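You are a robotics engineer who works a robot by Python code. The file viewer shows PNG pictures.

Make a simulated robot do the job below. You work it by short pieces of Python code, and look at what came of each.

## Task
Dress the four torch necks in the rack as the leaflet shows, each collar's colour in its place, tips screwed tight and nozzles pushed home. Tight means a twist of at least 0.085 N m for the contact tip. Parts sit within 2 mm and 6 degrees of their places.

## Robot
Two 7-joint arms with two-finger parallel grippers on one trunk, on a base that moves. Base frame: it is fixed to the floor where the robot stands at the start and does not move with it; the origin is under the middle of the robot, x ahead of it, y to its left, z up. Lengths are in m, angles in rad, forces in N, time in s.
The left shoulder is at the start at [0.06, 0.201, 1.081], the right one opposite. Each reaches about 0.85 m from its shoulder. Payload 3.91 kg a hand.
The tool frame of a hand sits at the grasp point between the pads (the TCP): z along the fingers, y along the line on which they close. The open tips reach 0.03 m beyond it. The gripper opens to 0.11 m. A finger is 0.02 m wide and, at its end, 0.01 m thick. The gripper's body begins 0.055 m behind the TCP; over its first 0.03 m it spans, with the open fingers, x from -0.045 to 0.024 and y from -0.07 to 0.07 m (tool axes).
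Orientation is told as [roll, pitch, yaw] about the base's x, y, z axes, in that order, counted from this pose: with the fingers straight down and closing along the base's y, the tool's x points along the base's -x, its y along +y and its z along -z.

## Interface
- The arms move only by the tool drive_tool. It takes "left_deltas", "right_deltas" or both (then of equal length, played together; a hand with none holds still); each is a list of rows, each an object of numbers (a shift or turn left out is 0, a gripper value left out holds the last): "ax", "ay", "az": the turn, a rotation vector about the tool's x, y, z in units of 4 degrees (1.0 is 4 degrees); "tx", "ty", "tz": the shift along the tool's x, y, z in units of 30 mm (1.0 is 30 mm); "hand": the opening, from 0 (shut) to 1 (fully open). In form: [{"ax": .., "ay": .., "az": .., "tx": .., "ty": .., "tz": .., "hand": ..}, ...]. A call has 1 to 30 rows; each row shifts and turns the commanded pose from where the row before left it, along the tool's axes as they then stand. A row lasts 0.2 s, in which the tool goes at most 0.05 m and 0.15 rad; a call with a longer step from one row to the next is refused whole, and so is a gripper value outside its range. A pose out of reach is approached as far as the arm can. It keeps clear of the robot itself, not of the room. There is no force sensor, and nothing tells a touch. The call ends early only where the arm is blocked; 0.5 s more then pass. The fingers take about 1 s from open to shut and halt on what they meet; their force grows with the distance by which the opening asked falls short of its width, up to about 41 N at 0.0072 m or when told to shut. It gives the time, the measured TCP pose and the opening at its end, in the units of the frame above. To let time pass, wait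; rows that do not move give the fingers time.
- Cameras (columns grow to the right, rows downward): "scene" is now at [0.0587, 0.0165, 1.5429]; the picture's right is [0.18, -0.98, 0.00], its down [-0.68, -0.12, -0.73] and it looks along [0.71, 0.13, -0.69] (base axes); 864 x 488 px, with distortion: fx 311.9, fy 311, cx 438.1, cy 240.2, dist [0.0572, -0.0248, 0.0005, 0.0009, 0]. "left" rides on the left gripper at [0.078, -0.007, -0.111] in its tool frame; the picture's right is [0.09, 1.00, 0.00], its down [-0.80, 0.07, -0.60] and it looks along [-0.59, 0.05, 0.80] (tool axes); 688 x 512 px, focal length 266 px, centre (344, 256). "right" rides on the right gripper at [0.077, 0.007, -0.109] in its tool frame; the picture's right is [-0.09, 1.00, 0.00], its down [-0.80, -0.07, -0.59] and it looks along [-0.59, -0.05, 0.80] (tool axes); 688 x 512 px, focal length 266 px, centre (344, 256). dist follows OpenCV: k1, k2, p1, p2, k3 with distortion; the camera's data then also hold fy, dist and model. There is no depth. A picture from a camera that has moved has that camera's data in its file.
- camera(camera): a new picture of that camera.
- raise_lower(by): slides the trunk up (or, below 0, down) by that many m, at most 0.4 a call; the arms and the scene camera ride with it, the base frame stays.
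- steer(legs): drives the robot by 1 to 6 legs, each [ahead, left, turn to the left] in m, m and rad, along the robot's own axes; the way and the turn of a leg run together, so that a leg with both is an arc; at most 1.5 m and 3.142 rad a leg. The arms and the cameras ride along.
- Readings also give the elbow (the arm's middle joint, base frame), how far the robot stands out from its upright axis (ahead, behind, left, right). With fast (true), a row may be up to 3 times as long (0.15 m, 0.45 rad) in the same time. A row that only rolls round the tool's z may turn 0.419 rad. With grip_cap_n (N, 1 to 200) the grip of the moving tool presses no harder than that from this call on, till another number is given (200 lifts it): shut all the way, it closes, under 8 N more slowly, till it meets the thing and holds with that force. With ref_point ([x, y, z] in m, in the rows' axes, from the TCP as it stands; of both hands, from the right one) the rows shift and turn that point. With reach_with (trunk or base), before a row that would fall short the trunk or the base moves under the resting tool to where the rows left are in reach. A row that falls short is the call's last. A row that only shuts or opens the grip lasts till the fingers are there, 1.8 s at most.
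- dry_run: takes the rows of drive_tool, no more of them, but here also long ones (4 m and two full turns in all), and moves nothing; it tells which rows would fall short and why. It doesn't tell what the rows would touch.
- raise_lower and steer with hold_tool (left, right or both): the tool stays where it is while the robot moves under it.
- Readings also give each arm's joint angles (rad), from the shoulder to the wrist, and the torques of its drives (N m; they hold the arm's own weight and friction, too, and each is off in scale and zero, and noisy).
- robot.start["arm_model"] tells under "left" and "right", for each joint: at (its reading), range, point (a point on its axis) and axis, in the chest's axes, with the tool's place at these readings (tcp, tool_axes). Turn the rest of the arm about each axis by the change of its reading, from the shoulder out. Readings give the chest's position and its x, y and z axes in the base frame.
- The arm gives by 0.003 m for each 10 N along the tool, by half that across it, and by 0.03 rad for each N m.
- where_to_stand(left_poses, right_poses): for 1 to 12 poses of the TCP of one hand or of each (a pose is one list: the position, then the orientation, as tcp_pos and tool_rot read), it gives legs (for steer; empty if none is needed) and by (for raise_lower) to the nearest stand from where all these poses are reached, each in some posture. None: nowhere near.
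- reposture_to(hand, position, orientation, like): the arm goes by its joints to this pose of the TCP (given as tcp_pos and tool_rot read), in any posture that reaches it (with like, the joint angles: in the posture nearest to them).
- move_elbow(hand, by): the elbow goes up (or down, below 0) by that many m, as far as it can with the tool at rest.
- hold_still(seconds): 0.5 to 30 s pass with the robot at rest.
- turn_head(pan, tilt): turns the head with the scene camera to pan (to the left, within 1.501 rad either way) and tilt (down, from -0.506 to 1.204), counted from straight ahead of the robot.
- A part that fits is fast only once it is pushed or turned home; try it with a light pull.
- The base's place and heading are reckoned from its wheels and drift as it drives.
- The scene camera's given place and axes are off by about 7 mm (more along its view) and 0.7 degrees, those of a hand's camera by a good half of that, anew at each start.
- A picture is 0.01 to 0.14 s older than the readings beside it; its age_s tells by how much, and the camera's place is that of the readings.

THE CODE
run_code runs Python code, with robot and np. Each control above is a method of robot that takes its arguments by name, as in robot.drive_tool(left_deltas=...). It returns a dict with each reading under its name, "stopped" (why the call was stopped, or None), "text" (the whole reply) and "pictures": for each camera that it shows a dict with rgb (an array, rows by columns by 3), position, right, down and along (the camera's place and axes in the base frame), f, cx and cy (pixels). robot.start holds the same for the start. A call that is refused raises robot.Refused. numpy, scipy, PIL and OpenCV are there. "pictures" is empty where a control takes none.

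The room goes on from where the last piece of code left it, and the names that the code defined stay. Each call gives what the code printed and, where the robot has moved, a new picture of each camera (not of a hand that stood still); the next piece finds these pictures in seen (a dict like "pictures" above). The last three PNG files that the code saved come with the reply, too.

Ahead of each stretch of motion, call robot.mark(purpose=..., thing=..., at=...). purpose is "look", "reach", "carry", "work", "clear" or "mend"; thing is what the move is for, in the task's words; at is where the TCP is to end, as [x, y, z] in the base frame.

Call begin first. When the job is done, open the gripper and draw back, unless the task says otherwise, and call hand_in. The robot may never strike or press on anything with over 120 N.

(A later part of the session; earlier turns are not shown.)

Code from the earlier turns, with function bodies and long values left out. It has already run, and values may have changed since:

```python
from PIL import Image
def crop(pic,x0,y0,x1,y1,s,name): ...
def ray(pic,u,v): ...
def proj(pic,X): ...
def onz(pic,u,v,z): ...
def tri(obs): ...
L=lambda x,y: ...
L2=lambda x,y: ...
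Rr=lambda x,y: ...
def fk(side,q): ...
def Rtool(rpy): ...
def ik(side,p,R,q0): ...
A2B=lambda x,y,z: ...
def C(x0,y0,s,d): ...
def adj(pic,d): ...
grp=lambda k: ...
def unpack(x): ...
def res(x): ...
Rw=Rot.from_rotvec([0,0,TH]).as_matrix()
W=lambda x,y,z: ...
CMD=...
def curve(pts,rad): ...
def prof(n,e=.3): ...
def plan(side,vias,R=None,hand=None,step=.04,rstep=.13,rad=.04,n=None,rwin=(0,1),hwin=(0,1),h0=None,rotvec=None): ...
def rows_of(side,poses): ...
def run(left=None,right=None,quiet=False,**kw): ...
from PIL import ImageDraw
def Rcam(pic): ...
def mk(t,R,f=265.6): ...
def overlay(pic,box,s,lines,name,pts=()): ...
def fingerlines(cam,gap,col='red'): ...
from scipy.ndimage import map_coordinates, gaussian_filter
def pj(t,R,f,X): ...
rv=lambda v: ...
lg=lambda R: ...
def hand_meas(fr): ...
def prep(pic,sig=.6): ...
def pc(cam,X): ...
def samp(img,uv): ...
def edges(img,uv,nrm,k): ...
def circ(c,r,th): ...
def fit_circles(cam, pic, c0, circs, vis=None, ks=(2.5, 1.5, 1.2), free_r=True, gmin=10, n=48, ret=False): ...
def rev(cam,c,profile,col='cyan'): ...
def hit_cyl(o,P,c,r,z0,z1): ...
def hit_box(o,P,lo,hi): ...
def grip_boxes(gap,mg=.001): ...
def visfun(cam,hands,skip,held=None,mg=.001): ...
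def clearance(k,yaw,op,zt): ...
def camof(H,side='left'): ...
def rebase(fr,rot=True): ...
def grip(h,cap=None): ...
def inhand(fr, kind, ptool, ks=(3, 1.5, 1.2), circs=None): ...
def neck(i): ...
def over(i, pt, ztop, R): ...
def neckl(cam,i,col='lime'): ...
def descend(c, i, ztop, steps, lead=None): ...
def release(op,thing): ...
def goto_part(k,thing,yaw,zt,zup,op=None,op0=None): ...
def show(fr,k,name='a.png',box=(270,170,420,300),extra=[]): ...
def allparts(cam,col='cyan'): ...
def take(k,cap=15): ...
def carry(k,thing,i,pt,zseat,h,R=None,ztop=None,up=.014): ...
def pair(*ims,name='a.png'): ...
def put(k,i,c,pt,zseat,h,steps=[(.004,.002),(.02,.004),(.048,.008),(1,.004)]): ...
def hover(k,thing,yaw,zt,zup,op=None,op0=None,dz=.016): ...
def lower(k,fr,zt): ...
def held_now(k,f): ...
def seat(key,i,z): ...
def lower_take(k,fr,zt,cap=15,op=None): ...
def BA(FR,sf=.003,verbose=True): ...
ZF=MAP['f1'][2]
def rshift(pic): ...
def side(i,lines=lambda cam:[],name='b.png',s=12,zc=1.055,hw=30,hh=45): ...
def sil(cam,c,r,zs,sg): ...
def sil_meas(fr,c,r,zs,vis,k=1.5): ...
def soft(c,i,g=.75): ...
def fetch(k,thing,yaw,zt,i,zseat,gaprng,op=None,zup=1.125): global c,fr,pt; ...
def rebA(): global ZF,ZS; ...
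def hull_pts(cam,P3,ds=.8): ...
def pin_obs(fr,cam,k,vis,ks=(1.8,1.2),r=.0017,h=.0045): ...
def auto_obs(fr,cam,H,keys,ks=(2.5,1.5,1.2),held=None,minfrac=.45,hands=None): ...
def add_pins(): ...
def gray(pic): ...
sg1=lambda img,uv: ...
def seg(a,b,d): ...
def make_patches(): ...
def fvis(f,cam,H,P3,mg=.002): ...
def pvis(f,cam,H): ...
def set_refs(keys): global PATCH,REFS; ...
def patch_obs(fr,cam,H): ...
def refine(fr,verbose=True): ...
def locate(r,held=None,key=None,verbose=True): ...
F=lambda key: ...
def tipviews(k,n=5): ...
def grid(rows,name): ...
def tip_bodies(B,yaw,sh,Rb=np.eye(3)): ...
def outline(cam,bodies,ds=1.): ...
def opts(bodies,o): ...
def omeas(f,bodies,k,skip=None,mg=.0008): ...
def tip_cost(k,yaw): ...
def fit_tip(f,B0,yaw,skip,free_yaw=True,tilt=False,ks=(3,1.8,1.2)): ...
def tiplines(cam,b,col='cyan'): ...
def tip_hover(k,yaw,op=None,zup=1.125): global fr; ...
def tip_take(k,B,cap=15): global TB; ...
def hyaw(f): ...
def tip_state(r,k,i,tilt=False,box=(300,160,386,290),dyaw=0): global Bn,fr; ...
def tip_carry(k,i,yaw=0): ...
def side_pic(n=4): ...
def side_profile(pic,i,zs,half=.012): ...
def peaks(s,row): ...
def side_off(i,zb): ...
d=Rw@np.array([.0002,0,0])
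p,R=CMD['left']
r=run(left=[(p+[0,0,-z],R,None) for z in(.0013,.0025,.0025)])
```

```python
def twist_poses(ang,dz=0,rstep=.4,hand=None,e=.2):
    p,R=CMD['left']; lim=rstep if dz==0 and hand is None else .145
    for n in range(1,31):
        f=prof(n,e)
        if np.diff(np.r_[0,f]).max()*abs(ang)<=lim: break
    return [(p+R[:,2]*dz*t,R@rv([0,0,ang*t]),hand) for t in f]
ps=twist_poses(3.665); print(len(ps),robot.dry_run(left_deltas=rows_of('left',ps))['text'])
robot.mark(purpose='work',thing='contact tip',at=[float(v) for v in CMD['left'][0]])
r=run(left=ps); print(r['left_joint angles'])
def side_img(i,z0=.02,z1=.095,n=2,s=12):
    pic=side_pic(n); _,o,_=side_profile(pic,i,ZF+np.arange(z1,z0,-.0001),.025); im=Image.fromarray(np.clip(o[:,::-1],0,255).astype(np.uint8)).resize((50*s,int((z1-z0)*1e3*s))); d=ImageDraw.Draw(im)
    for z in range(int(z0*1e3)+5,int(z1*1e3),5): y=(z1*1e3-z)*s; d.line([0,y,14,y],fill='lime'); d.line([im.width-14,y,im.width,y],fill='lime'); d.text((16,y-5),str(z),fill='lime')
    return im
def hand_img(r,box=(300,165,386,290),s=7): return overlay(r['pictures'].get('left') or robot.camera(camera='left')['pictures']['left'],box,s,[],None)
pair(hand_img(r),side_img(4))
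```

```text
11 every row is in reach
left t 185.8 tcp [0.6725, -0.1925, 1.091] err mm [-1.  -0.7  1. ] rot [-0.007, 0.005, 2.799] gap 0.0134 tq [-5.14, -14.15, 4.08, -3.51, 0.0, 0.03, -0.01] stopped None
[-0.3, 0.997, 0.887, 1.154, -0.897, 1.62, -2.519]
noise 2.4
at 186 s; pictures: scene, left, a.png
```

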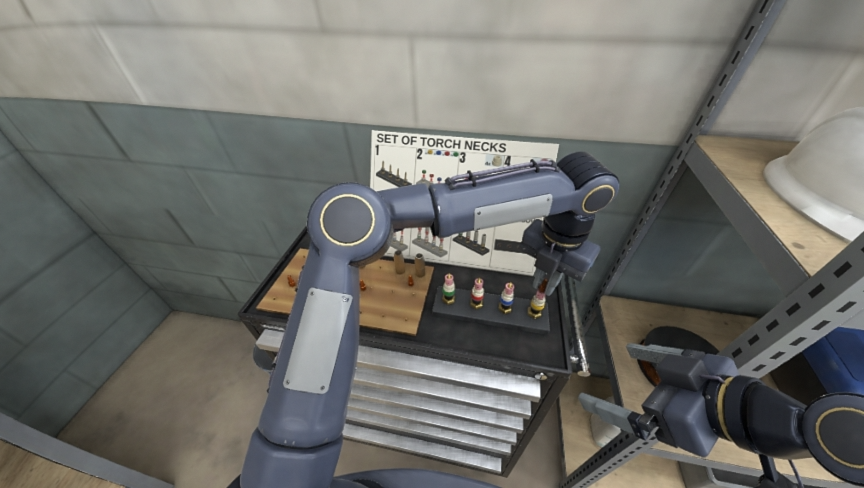

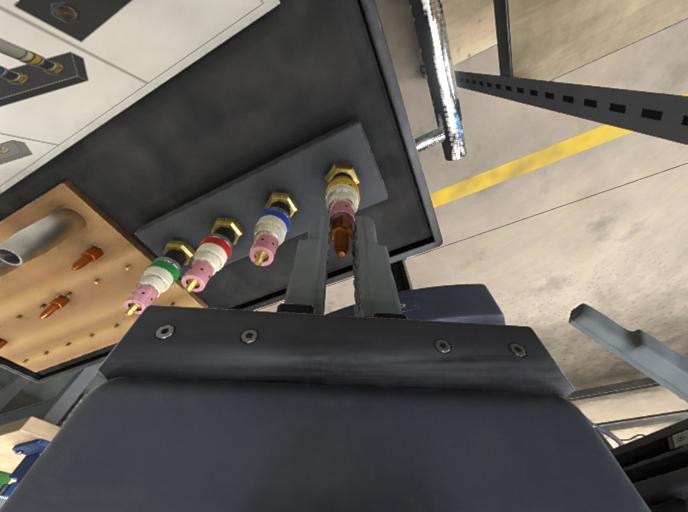

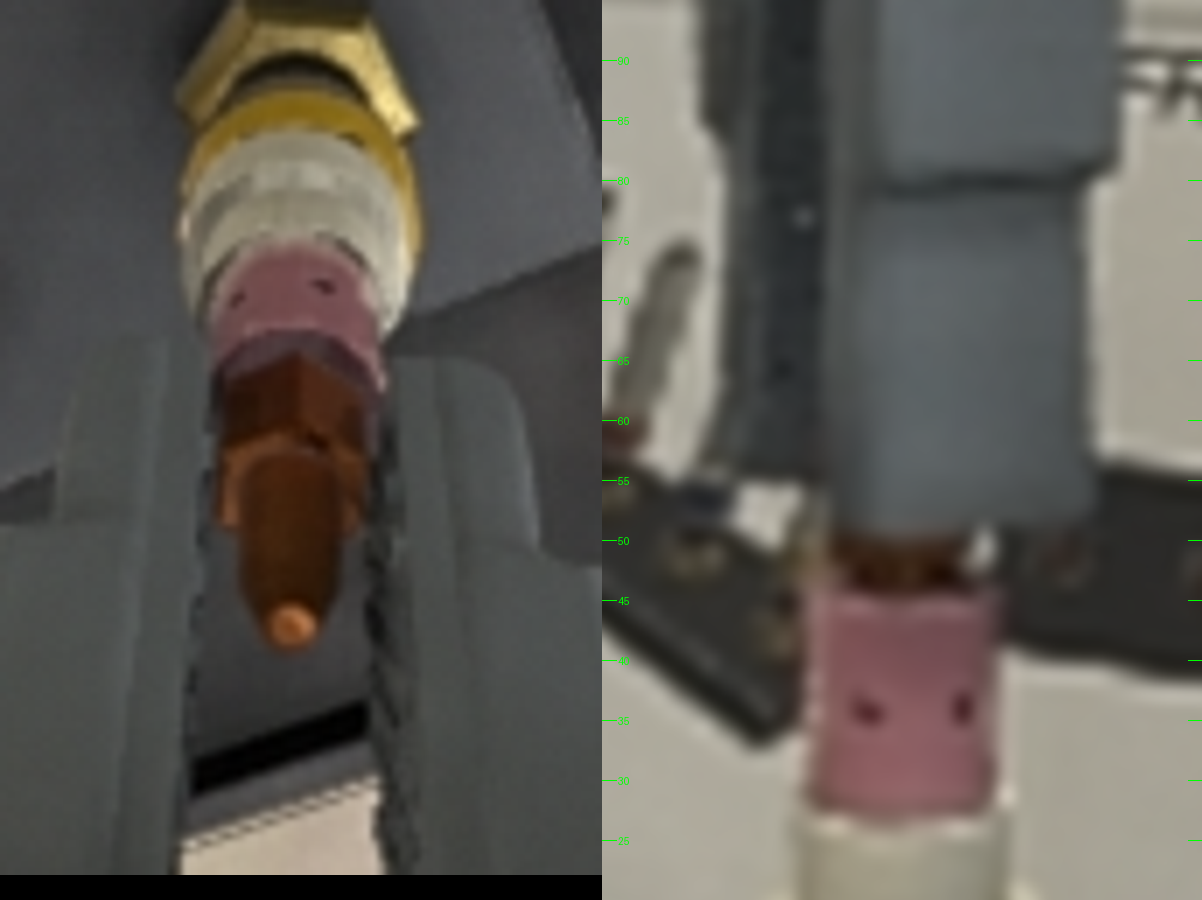

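```python
def regrip(back,cap=15,dz=0):
    p,R=CMD['left']; ps=[(p,R,.18)]+twist_poses(-back); R2=ps[-1][1]; p2=p+[0,0,dz]; ps+=[(p2,R2,None),(p2,R2,0)]
    return run(left=ps,grip_cap_n=cap)
r=regrip(4.189); print(r['left_joint angles']); a=hand_img(r); s1=side_img(4,n=1,s=9)
r=run(left=twist_poses(2.618,rstep=.33)); print(r['left_joint angles'])
pair(a,hand_img(r),s1,side_img(4,s=9))
```

```text
left t 190.9 tcp [0.6734, -0.1926, 1.0909] err mm [-0.1 -0.8  0.9] rot [0.004, -0.004, 0.7] gap 0.0126 tq [-4.82, -15.37, 2.49, -6.65, 0.07, -0.09, -0.04] stopped None
[-0.668, 0.84, 0.105, 1.155, -0.342, 1.407, 1.372]
left t 193.3 tcp [0.6737, -0.1922, 1.0907] err mm [ 0.2 -0.4  0.7] rot [0.001, 0.007, -1.923] gap 0.0127 tq [-5.56, -16.19, 4.13, -5.6, -0.06, 0.04, -0.03] stopped None
[-0.401, 0.918, 0.637, 1.157, -0.716, 1.527, -1.04]
noise 1.3
at 193 s; pictures: scene, left
```

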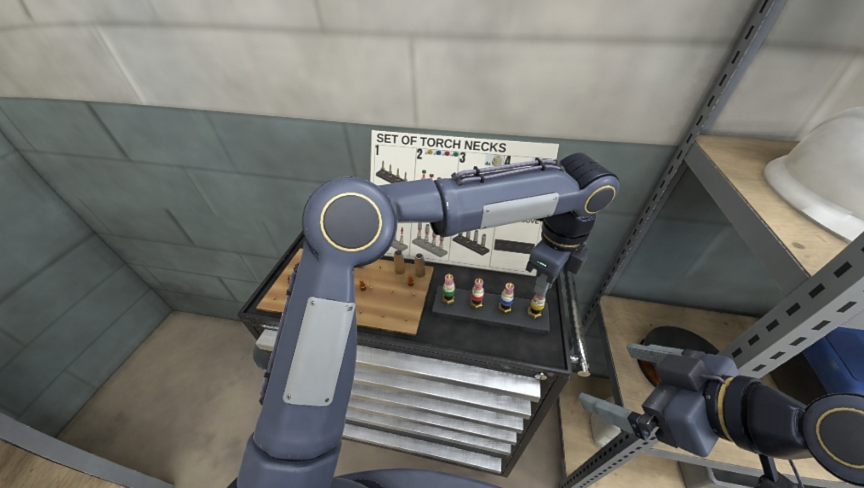

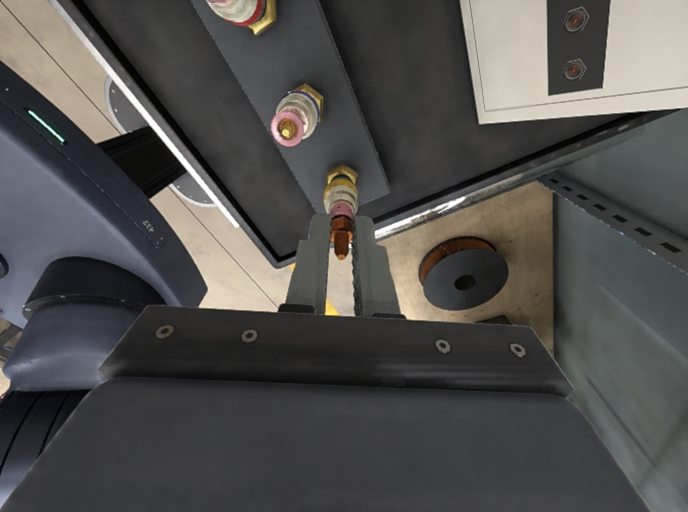

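```python
pair(a,hand_img(r),s1,side_img(4,s=9),name='b.png')
```

```text
noise 2.1
at 193 s; pictures: none, as the robot has not moved
```

```python
pair(a,hand_img(r),name='a.png'); pair(s1,side_img(4,s=9),name='b.png')
```

```text
noise 2.3
at 193 s; pictures: a.png, b.png
```

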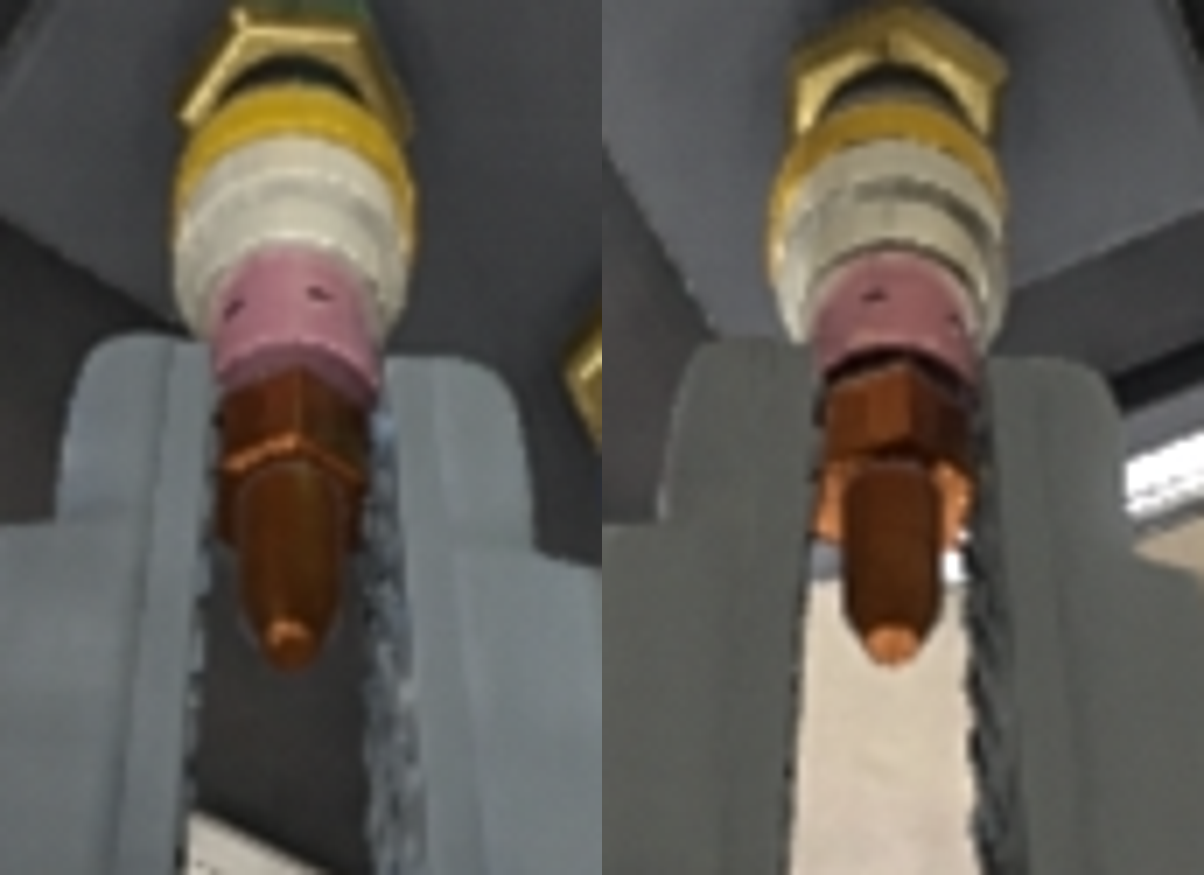

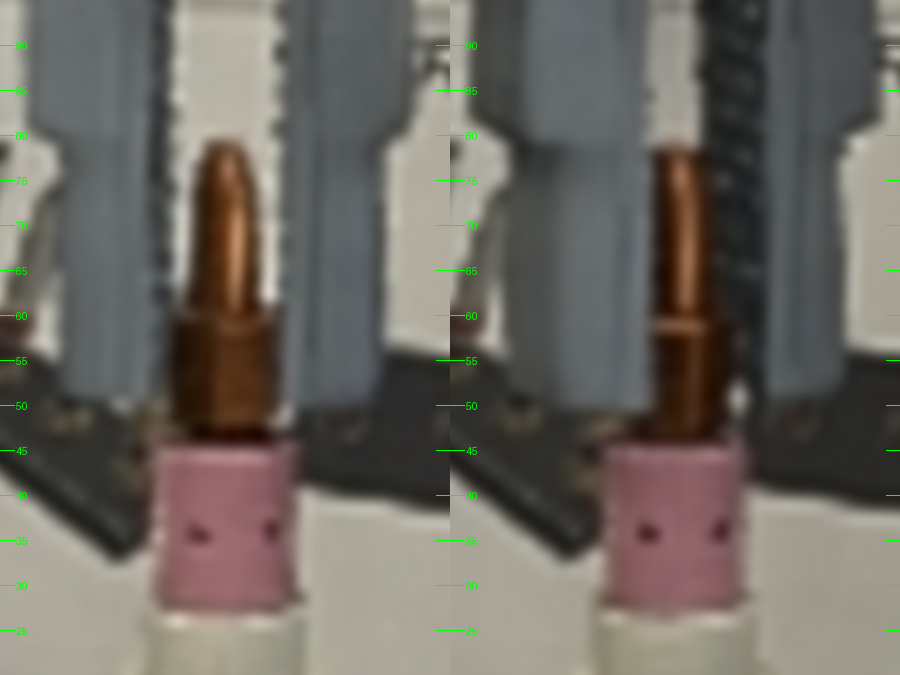

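```python
TURN=360
def twist(ang,dz=0,rstep=.4,**kw):
    global TURN
    p,R=CMD['left']; ps=twist_poses(ang,rstep=rstep); r=run(left=ps,**kw); TURN+=np.degrees(ang); print('turned',round(TURN),'q',r['left_joint angles']); return r
def tip_height(i):
    pic=side_pic(2); zs=np.arange(.070,.086,.0001); s,o,_=side_profile(pic,i,ZF+zs,.001); g=gaussian_filter(o.mean(1)[:,2],3); return round(float(zs[np.gradient(g).argmax()]*1e3),2)
r=twist(1.571)
p,R=CMD['left']; ps=[(p,R,.18)]+twist_poses(-5.236); print(robot.dry_run(left_deltas=rows_of('left',ps))['text'])
r=regrip(5.236,dz=-.0005); print(r['left_joint angles'],tip_height(4)); a=hand_img(r); s1=side_img(4,n=1,s=9)
r=twist(5.236)
pair(a,hand_img(r),name='a.png'); pair(s1,side_img(4,s=9),name='b.png')
```

```text
left t 194.6 tcp [0.6739, -0.1924, 1.0906] err mm [ 0.4 -0.6  0.6] rot [-0.004, 0.003, 2.789] gap 0.0127 tq [-4.8, -17.1, 4.56, -3.91, 0.06, 0.51, 0.01] stopped None
turned 450 q [-0.29, 1.004, 0.902, 1.161, -0.909, 1.621, -2.522]
every row is in reach
left t 200.0 tcp [0.6737, -0.1924, 1.0907] err mm [ 0.2 -0.6  1.2] rot [-0.002, -0.005, 1.748] gap 0.0131 tq [-4.95, -16.09, 0.48, -6.47, -0.14, -0.09, 0.02] stopped None
noise 1.9
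[-0.787, 0.84, -0.12, 1.154, -0.185, 1.384, 2.325] 78.6
left t 203.6 tcp [0.6735, -0.1924, 1.0896] err mm [ 0.  -0.6  0.1] rot [-0.006, 0.0, 2.79] gap 0.0131 tq [-5.38, -16.76, 4.92, -4.39, -0.08, 0.19, -0.02] stopped None
turned 750 q [-0.298, 1.0, 0.887, 1.157, -0.897, 1.618, -2.525]
noise 1.8
at 204 s; pictures: scene, left, a.png, b.png
```

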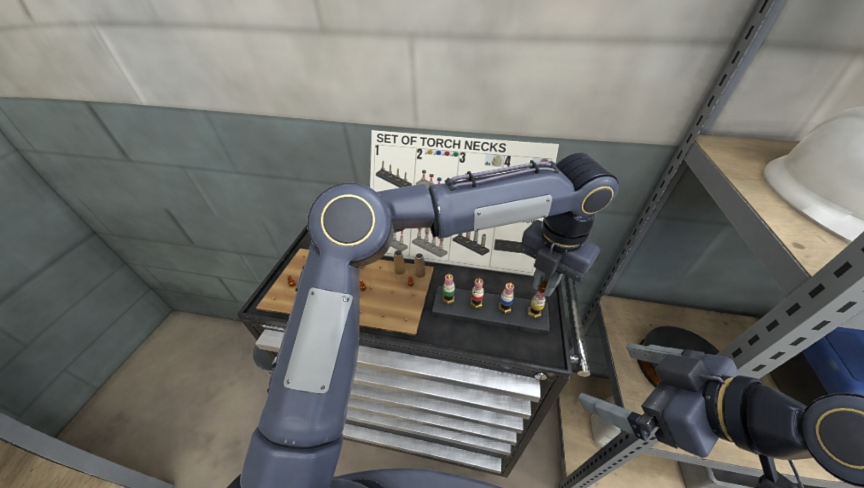

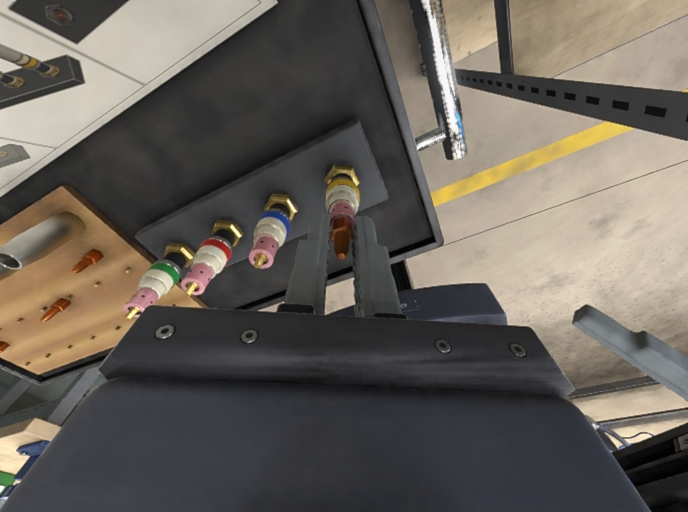

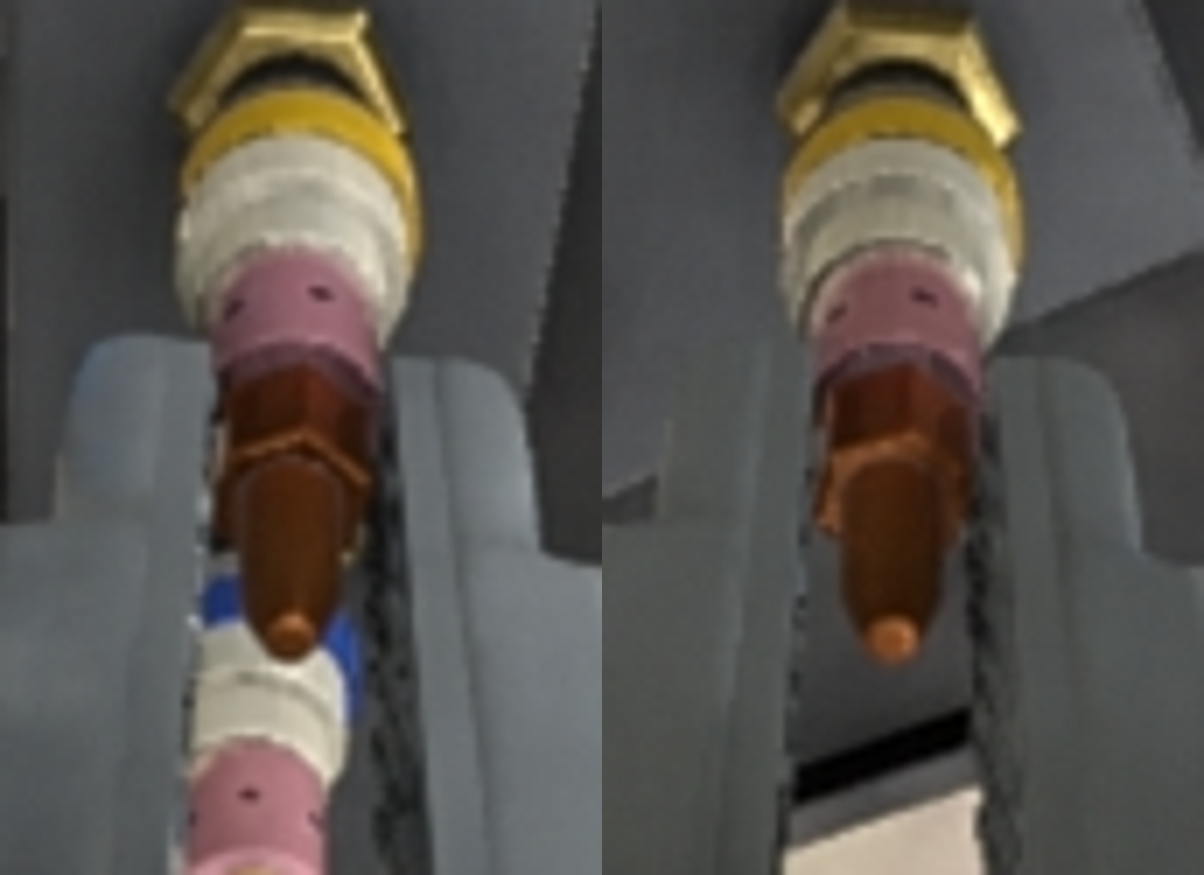

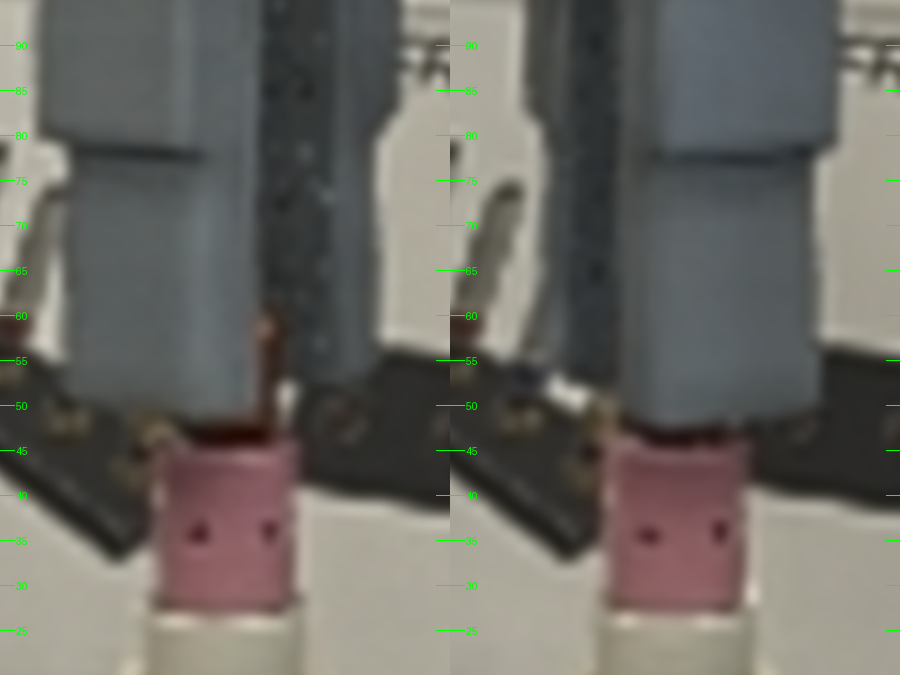

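```python
r=regrip(5.236); a=hand_img(r); s1=side_img(4,n=1,s=9)
r=twist(5.236)
pair(a,hand_img(r),name='a.png'); pair(s1,side_img(4,s=9),name='b.png')
```

```text
left t 209.1 tcp [0.6736, -0.1929, 1.0897] err mm [ 0.1 -1.1  0.2] rot [-0.002, -0.003, 1.748] gap 0.0131 tq [-4.01, -16.66, 0.61, -5.67, -0.25, 0.46, -0.03] stopped None
left t 212.7 tcp [0.6711, -0.1918, 1.089] err mm [-2.4 -0.  -0.5] rot [-0.007, 0.0, 2.793] gap 0.0123 tq [-4.64, -17.96, 4.34, -5.01, -0.78, -0.35, 0.01] stopped None
turned 1050 q [-0.291, 1.005, 0.902, 1.157, -0.909, 1.625, -2.519]
noise 5.8
at 213 s; pictures: scene, a.png, b.png
```

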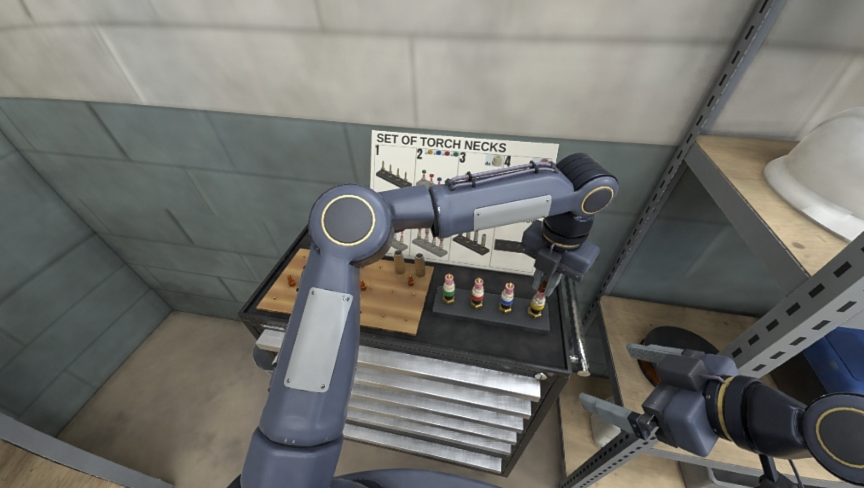

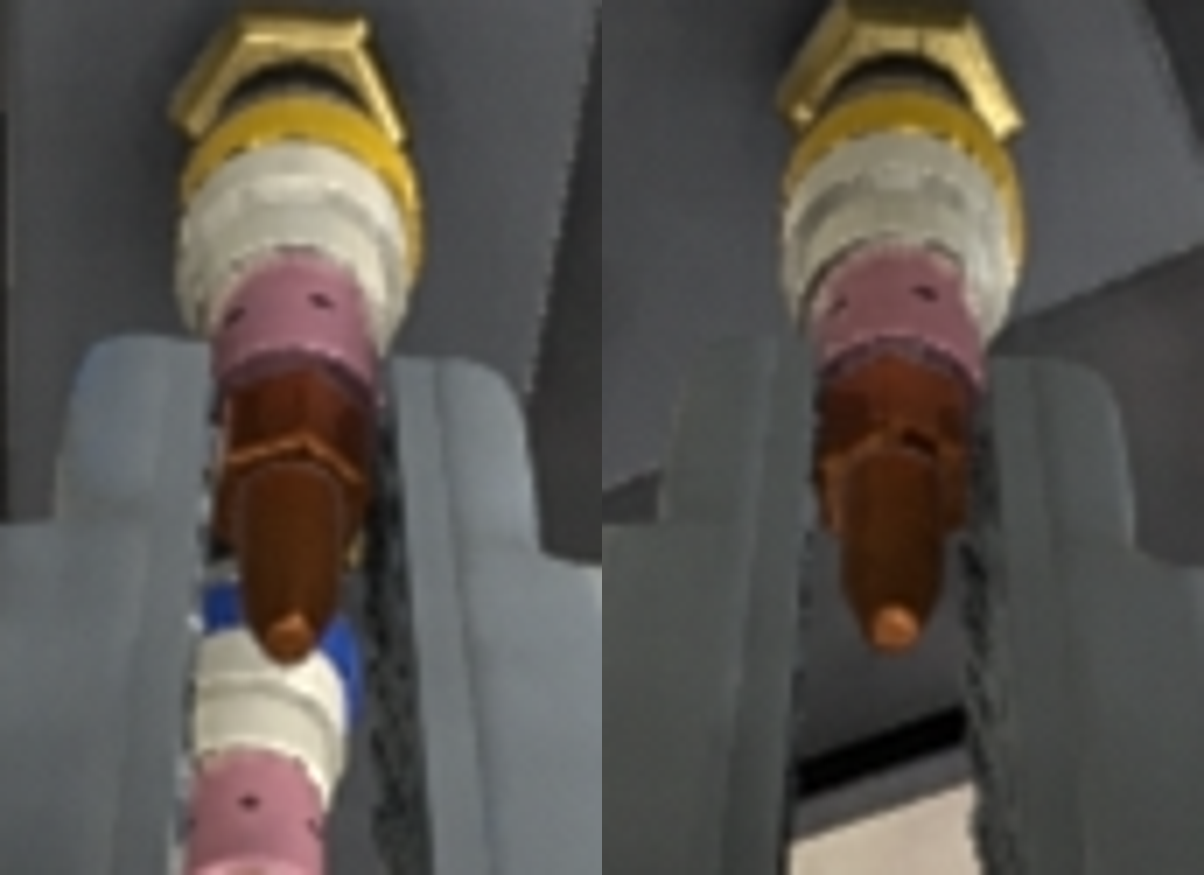

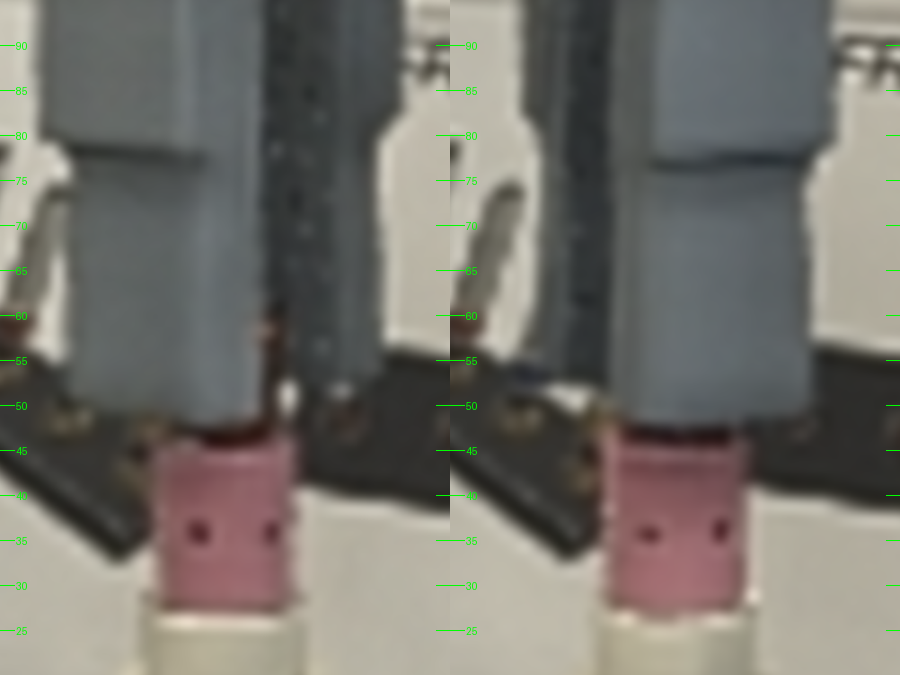

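```python
p,R=CMD['left']; r=run(left=[(p,R,.18)]+twist_poses(-4.189)); 
print(tip_height(4)); 
pic=side_pic(3); zs=np.arange(.040,.086,.0001); s,o,_=side_profile(pic,4,ZF+zs,.0015); print(peaks(zs*1e3,o.mean(1)))
s,o,_=side_profile(pic,4,ZF+zs,.006); print(peaks(zs*1e3,o[:,:12].mean(1)),peaks(zs*1e3,o[:,-12:].mean(1)))
pair(hand_img(r),side_img(4,n=3,s=12))
```

```text
left t 216.5 tcp [0.672, -0.1912, 1.0893] err mm [-1.5  0.6 -0.2] rot [0.0, 0.0, 0.704] gap 0.0195 tq [-5.11, -16.18, 1.68, -5.83, 0.09, -0.1, 0.0] stopped None
noise 2.4
77.9
noise 2.4
[(43.3, 37), (45.2, 90), (56.3, 38), (57.9, 32), (59.4, 19), (73.0, 28), (75.2, 20), (77.8, 81), (79.8, 13)]
[(43.7, 9), (45.8, 65), (47.5, 38), (52.3, 11), (58.7, 75)] [(43.5, 28), (45.2, 83), (48.8, 18), (50.4, 10), (53.1, 8), (59.1, 40), (62.5, 34)]
noise 1.9
at 216 s; pictures: scene, left, a.png
```

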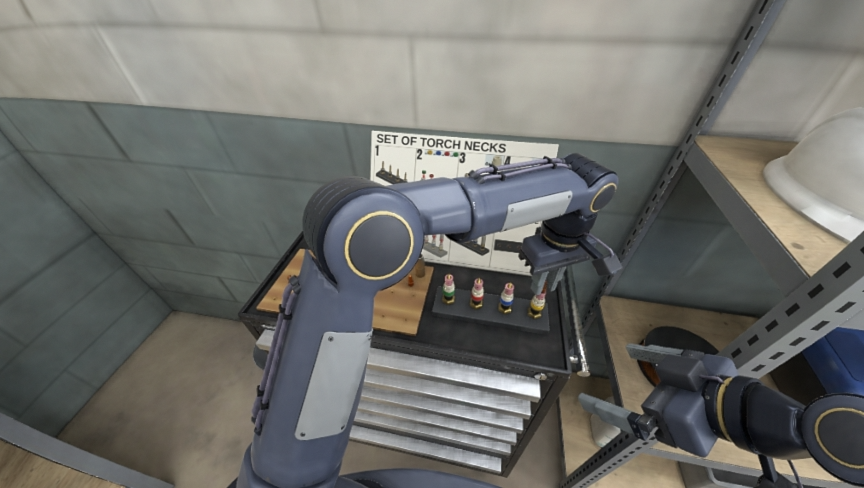

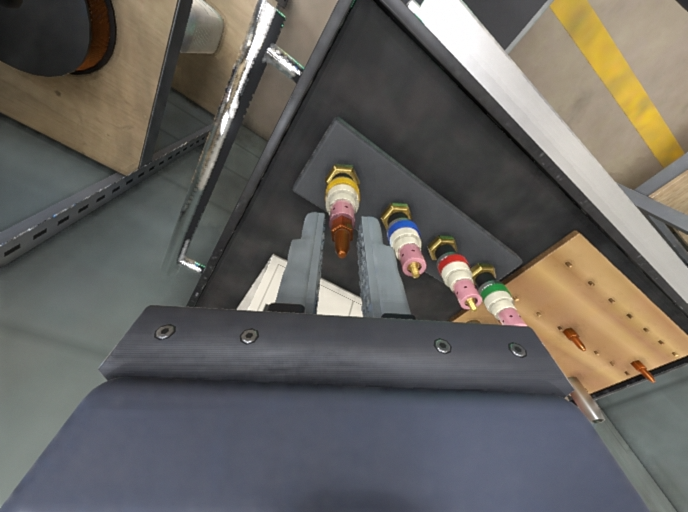

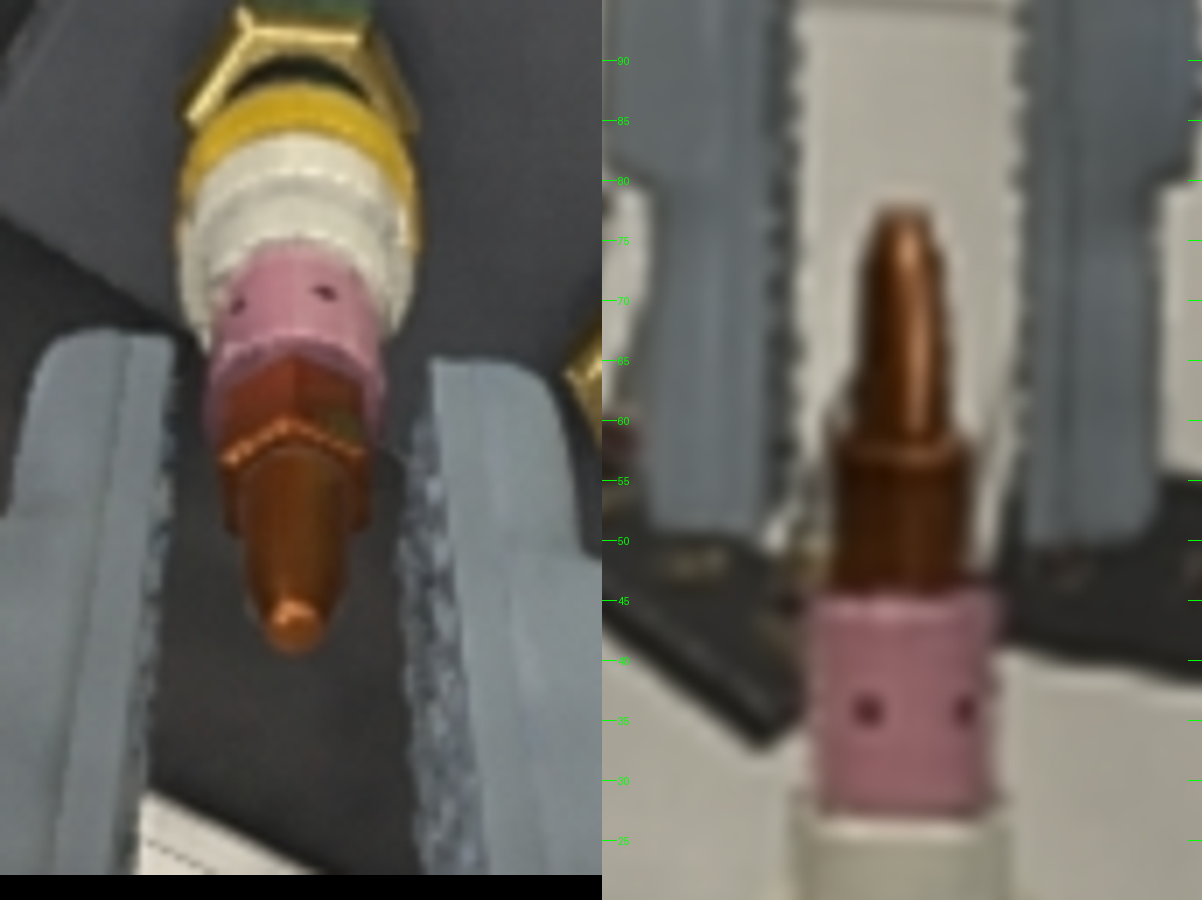

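```python
def hexview(r,s=9): 
    pic=r['pictures'].get('left') or robot.camera(camera='left')['pictures']['left']; a=np.asarray(pic['rgb'],float)[205:265,320:364]; a=np.clip((a/255)**.7*255*1.15,0,255)
    return Image.fromarray(a.astype(np.uint8)).resize((44*s,60*s),Image.BICUBIC)
p,R=CMD['left']; r=run(left=[(p,R,0)],grip_cap_n=20); ims=[hexview(r)]
for n in range(3):
    r=twist(.524,rstep=.2); ims.append(hexview(r))
    if abs(r['left_joint torques'][6]+.02)>.13: break
pair(*ims)
```

```text
left t 217.4 tcp [0.6738, -0.192, 1.0895] err mm [ 0.3 -0.2  0. ] rot [0.001, -0.006, 0.694] gap 0.0126 tq [-4.95, -15.72, 2.33, -6.42, 0.19, -0.19, -0.07] stopped None
left t 218.3 tcp [0.6738, -0.1922, 1.0895] err mm [ 0.3 -0.4  0. ] rot [0.007, -0.001, 0.172] gap 0.0125 tq [-5.08, -15.26, 2.91, -6.38, 0.05, -0.07, -0.03] stopped None
turned 1080 q [-0.604, 0.848, 0.227, 1.155, -0.428, 1.426, 0.894]
left t 219.3 tcp [0.6737, -0.1921, 1.0895] err mm [ 0.2 -0.3  0. ] rot [0.002, 0.0, -0.351] gap 0.0121 tq [-5.63, -15.87, 3.09, -6.35, 0.06, -0.12, 0.04] stopped None
turned 1110 q [-0.55, 0.859, 0.326, 1.157, -0.494, 1.443, 0.407]
left t 220.3 tcp [0.6738, -0.1923, 1.0895] err mm [ 0.3 -0.5  0. ] rot [0.003, 0.006, -0.876] gap 0.0121 tq [-5.29, -16.32, 3.57, -5.88, -0.02, -0.27, 0.0] stopped None
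turned 1140 q [-0.49, 0.88, 0.449, 1.152, -0.579, 1.477, -0.07]
at 220 s; pictures: scene, left, a.png
```

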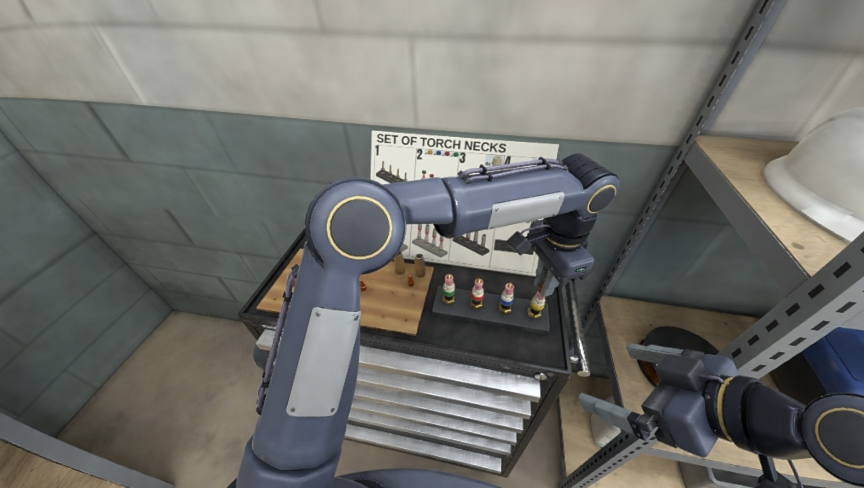

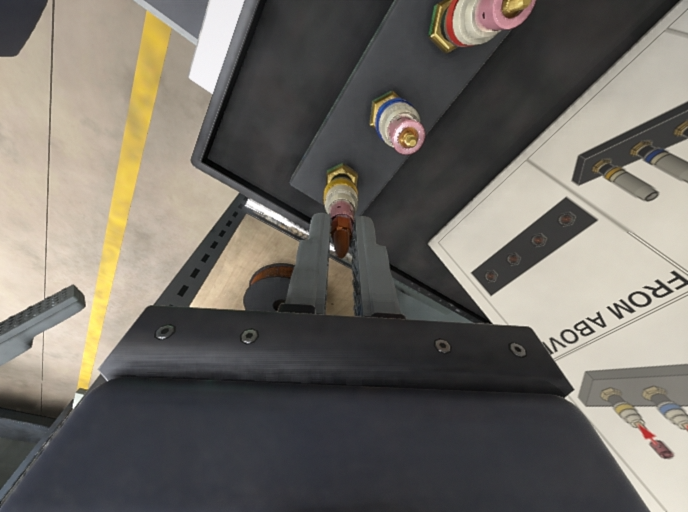

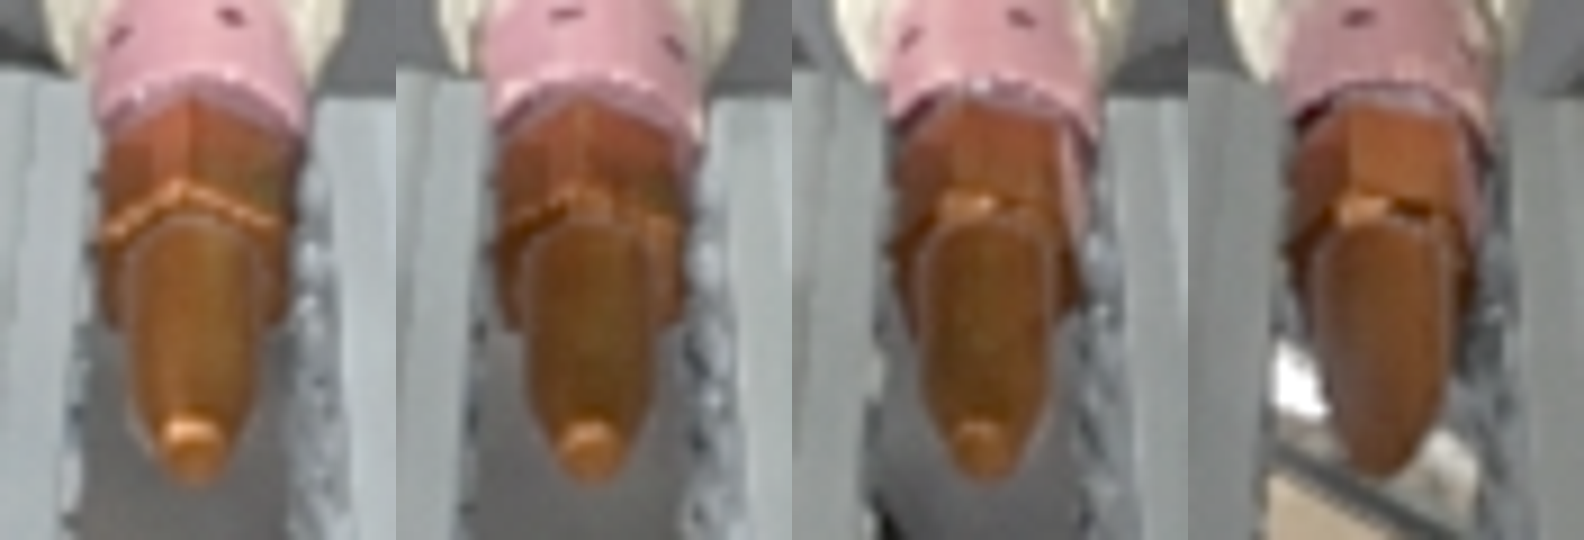

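```python
ims=[hexview(r)]
for n in range(2):
    r=twist(.698,rstep=.25); ims.append(hexview(r))
pair(*ims)
```

```text
left t 221.4 tcp [0.6736, -0.1922, 1.0894] err mm [ 0.1 -0.4 -0.1] rot [0.002, 0.001, -1.573] gap 0.0121 tq [-4.54, -16.88, 3.65, -4.95, -0.15, 0.51, -0.08] stopped None
turned 1180 q [-0.429, 0.901, 0.569, 1.159, -0.661, 1.503, -0.719]
left t 222.4 tcp [0.6737, -0.1922, 1.0893] err mm [ 0.2 -0.4 -0.2] rot [-0.007, 0.0, -2.271] gap 0.0121 tq [-4.18, -16.55, 3.59, -5.88, -0.58, -0.08, -0.07] stopped None
turned 1220 q [-0.37, 0.942, 0.709, 1.15, -0.761, 1.555, -1.37]
at 222 s; pictures: scene, left, a.png
```

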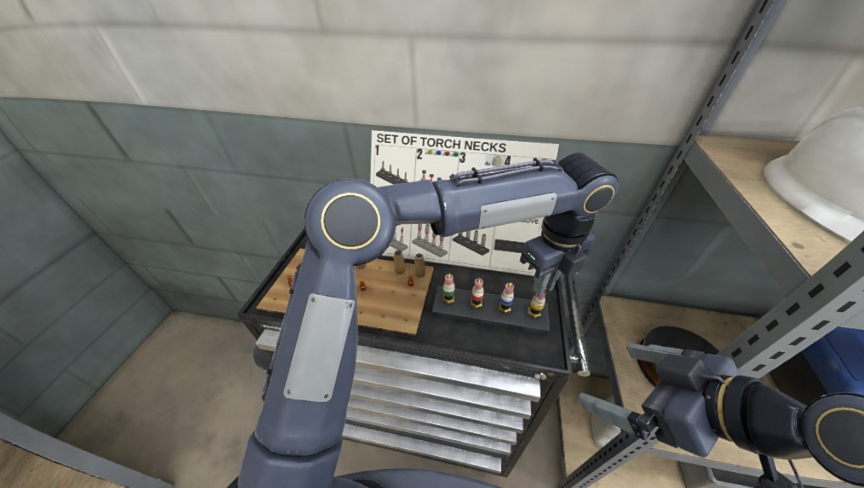

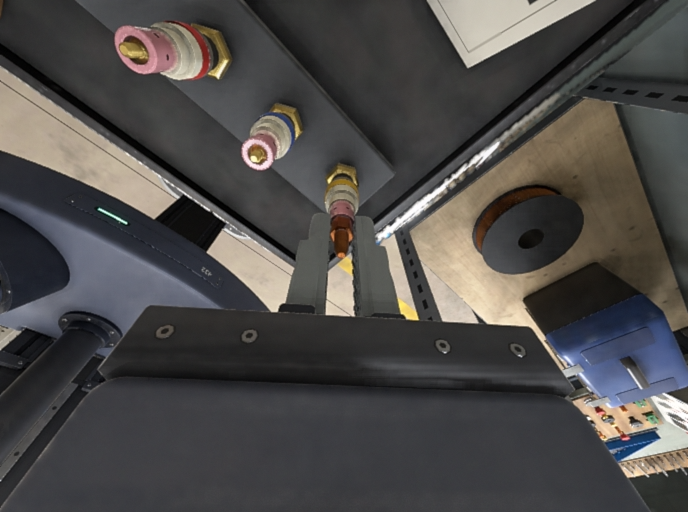

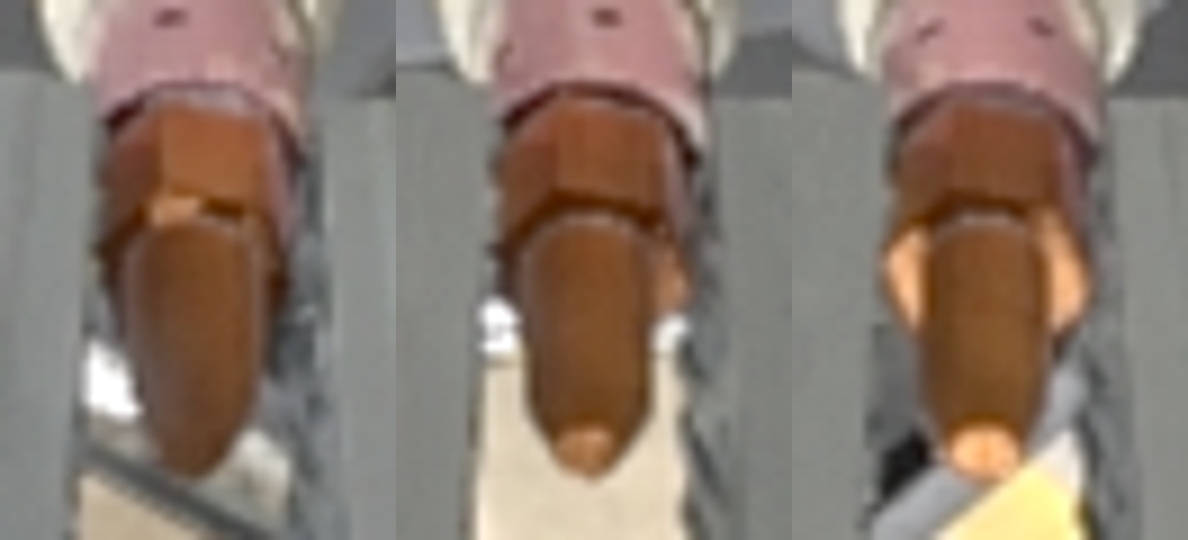

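```python
ims=[hexview(r)]
for n in range(2):
    r=twist(.611,rstep=.25); ims.append(hexview(r))
    if abs(r['left_joint torques'][6]+.02)>.13: break
pair(*ims)
```

```text
left t 223.3 tcp [0.6735, -0.1921, 1.0893] err mm [ 0.  -0.3 -0.2] rot [-0.004, 0.002, -2.876] gap 0.0121 tq [-5.35, -16.46, 4.15, -4.83, -0.15, -0.16, -0.03] stopped None
turned 1255 q [-0.332, 0.969, 0.798, 1.155, -0.829, 1.583, -1.943]
left t 224.3 tcp [0.6735, -0.1921, 1.0892] err mm [ 0.  -0.3 -0.3] rot [-0.006, 0.002, 2.791] gap 0.0121 tq [-5.47, -17.29, 4.97, -4.12, -0.21, -0.34, -0.06] stopped None
turned 1290 q [-0.291, 1.004, 0.901, 1.157, -0.909, 1.621, -2.519]
at 224 s; pictures: scene, left, a.png
```

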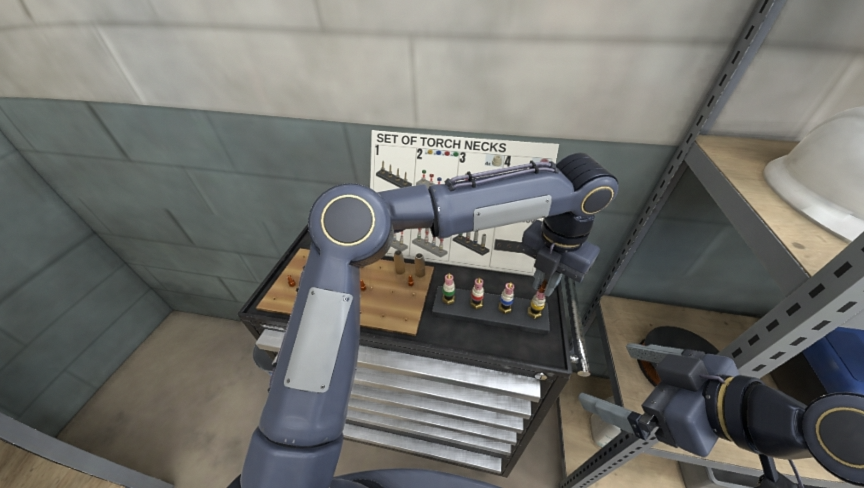

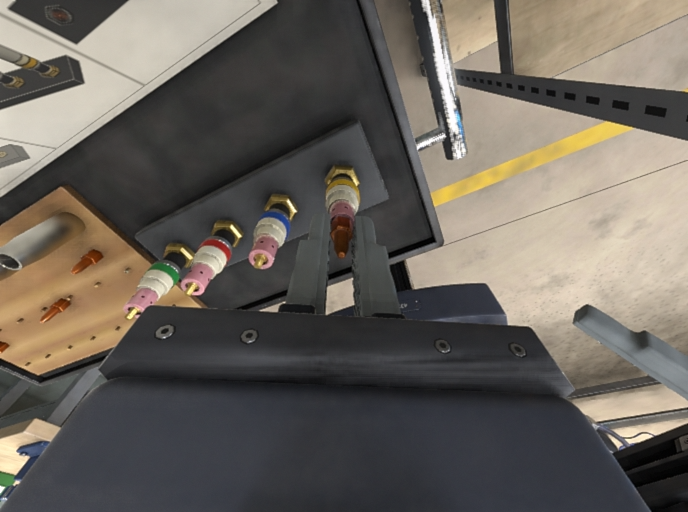

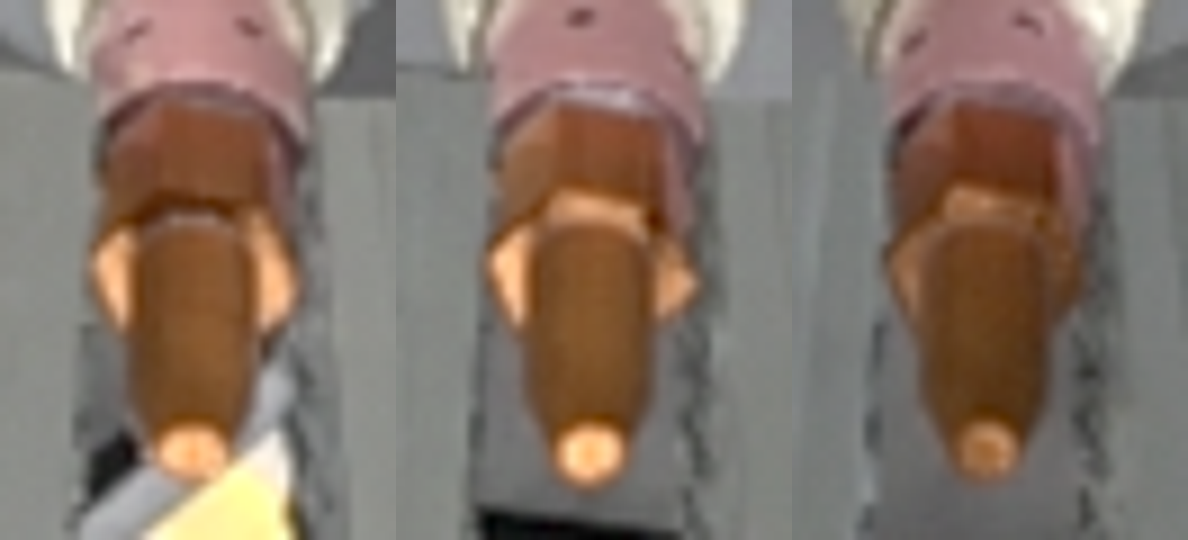

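```python
r=regrip(4.189,cap=20); print('top',tip_height(4)); ims=[hexview(r)]
r=twist(1.396,rstep=.3); ims.append(hexview(r))
pair(*ims)
```

```text
left t 229.1 tcp [0.6736, -0.192, 1.0895] err mm [ 0.1 -0.2  0. ] rot [0.0, -0.002, 0.696] gap 0.013 tq [-4.87, -16.64, 1.28, -5.62, -0.16, 0.49, -0.01] stopped None
noise 2.3
top 77.0
left t 230.6 tcp [0.6737, -0.1921, 1.0895] err mm [ 0.2 -0.3  0. ] rot [0.0, -0.002, -0.7] gap 0.0122 tq [-4.93, -15.88, 3.44, -6.21, -0.03, -0.01, -0.09] stopped None
turned 1370 q [-0.504, 0.869, 0.414, 1.157, -0.552, 1.461, 0.094]
at 231 s; pictures: scene, left, a.png
```

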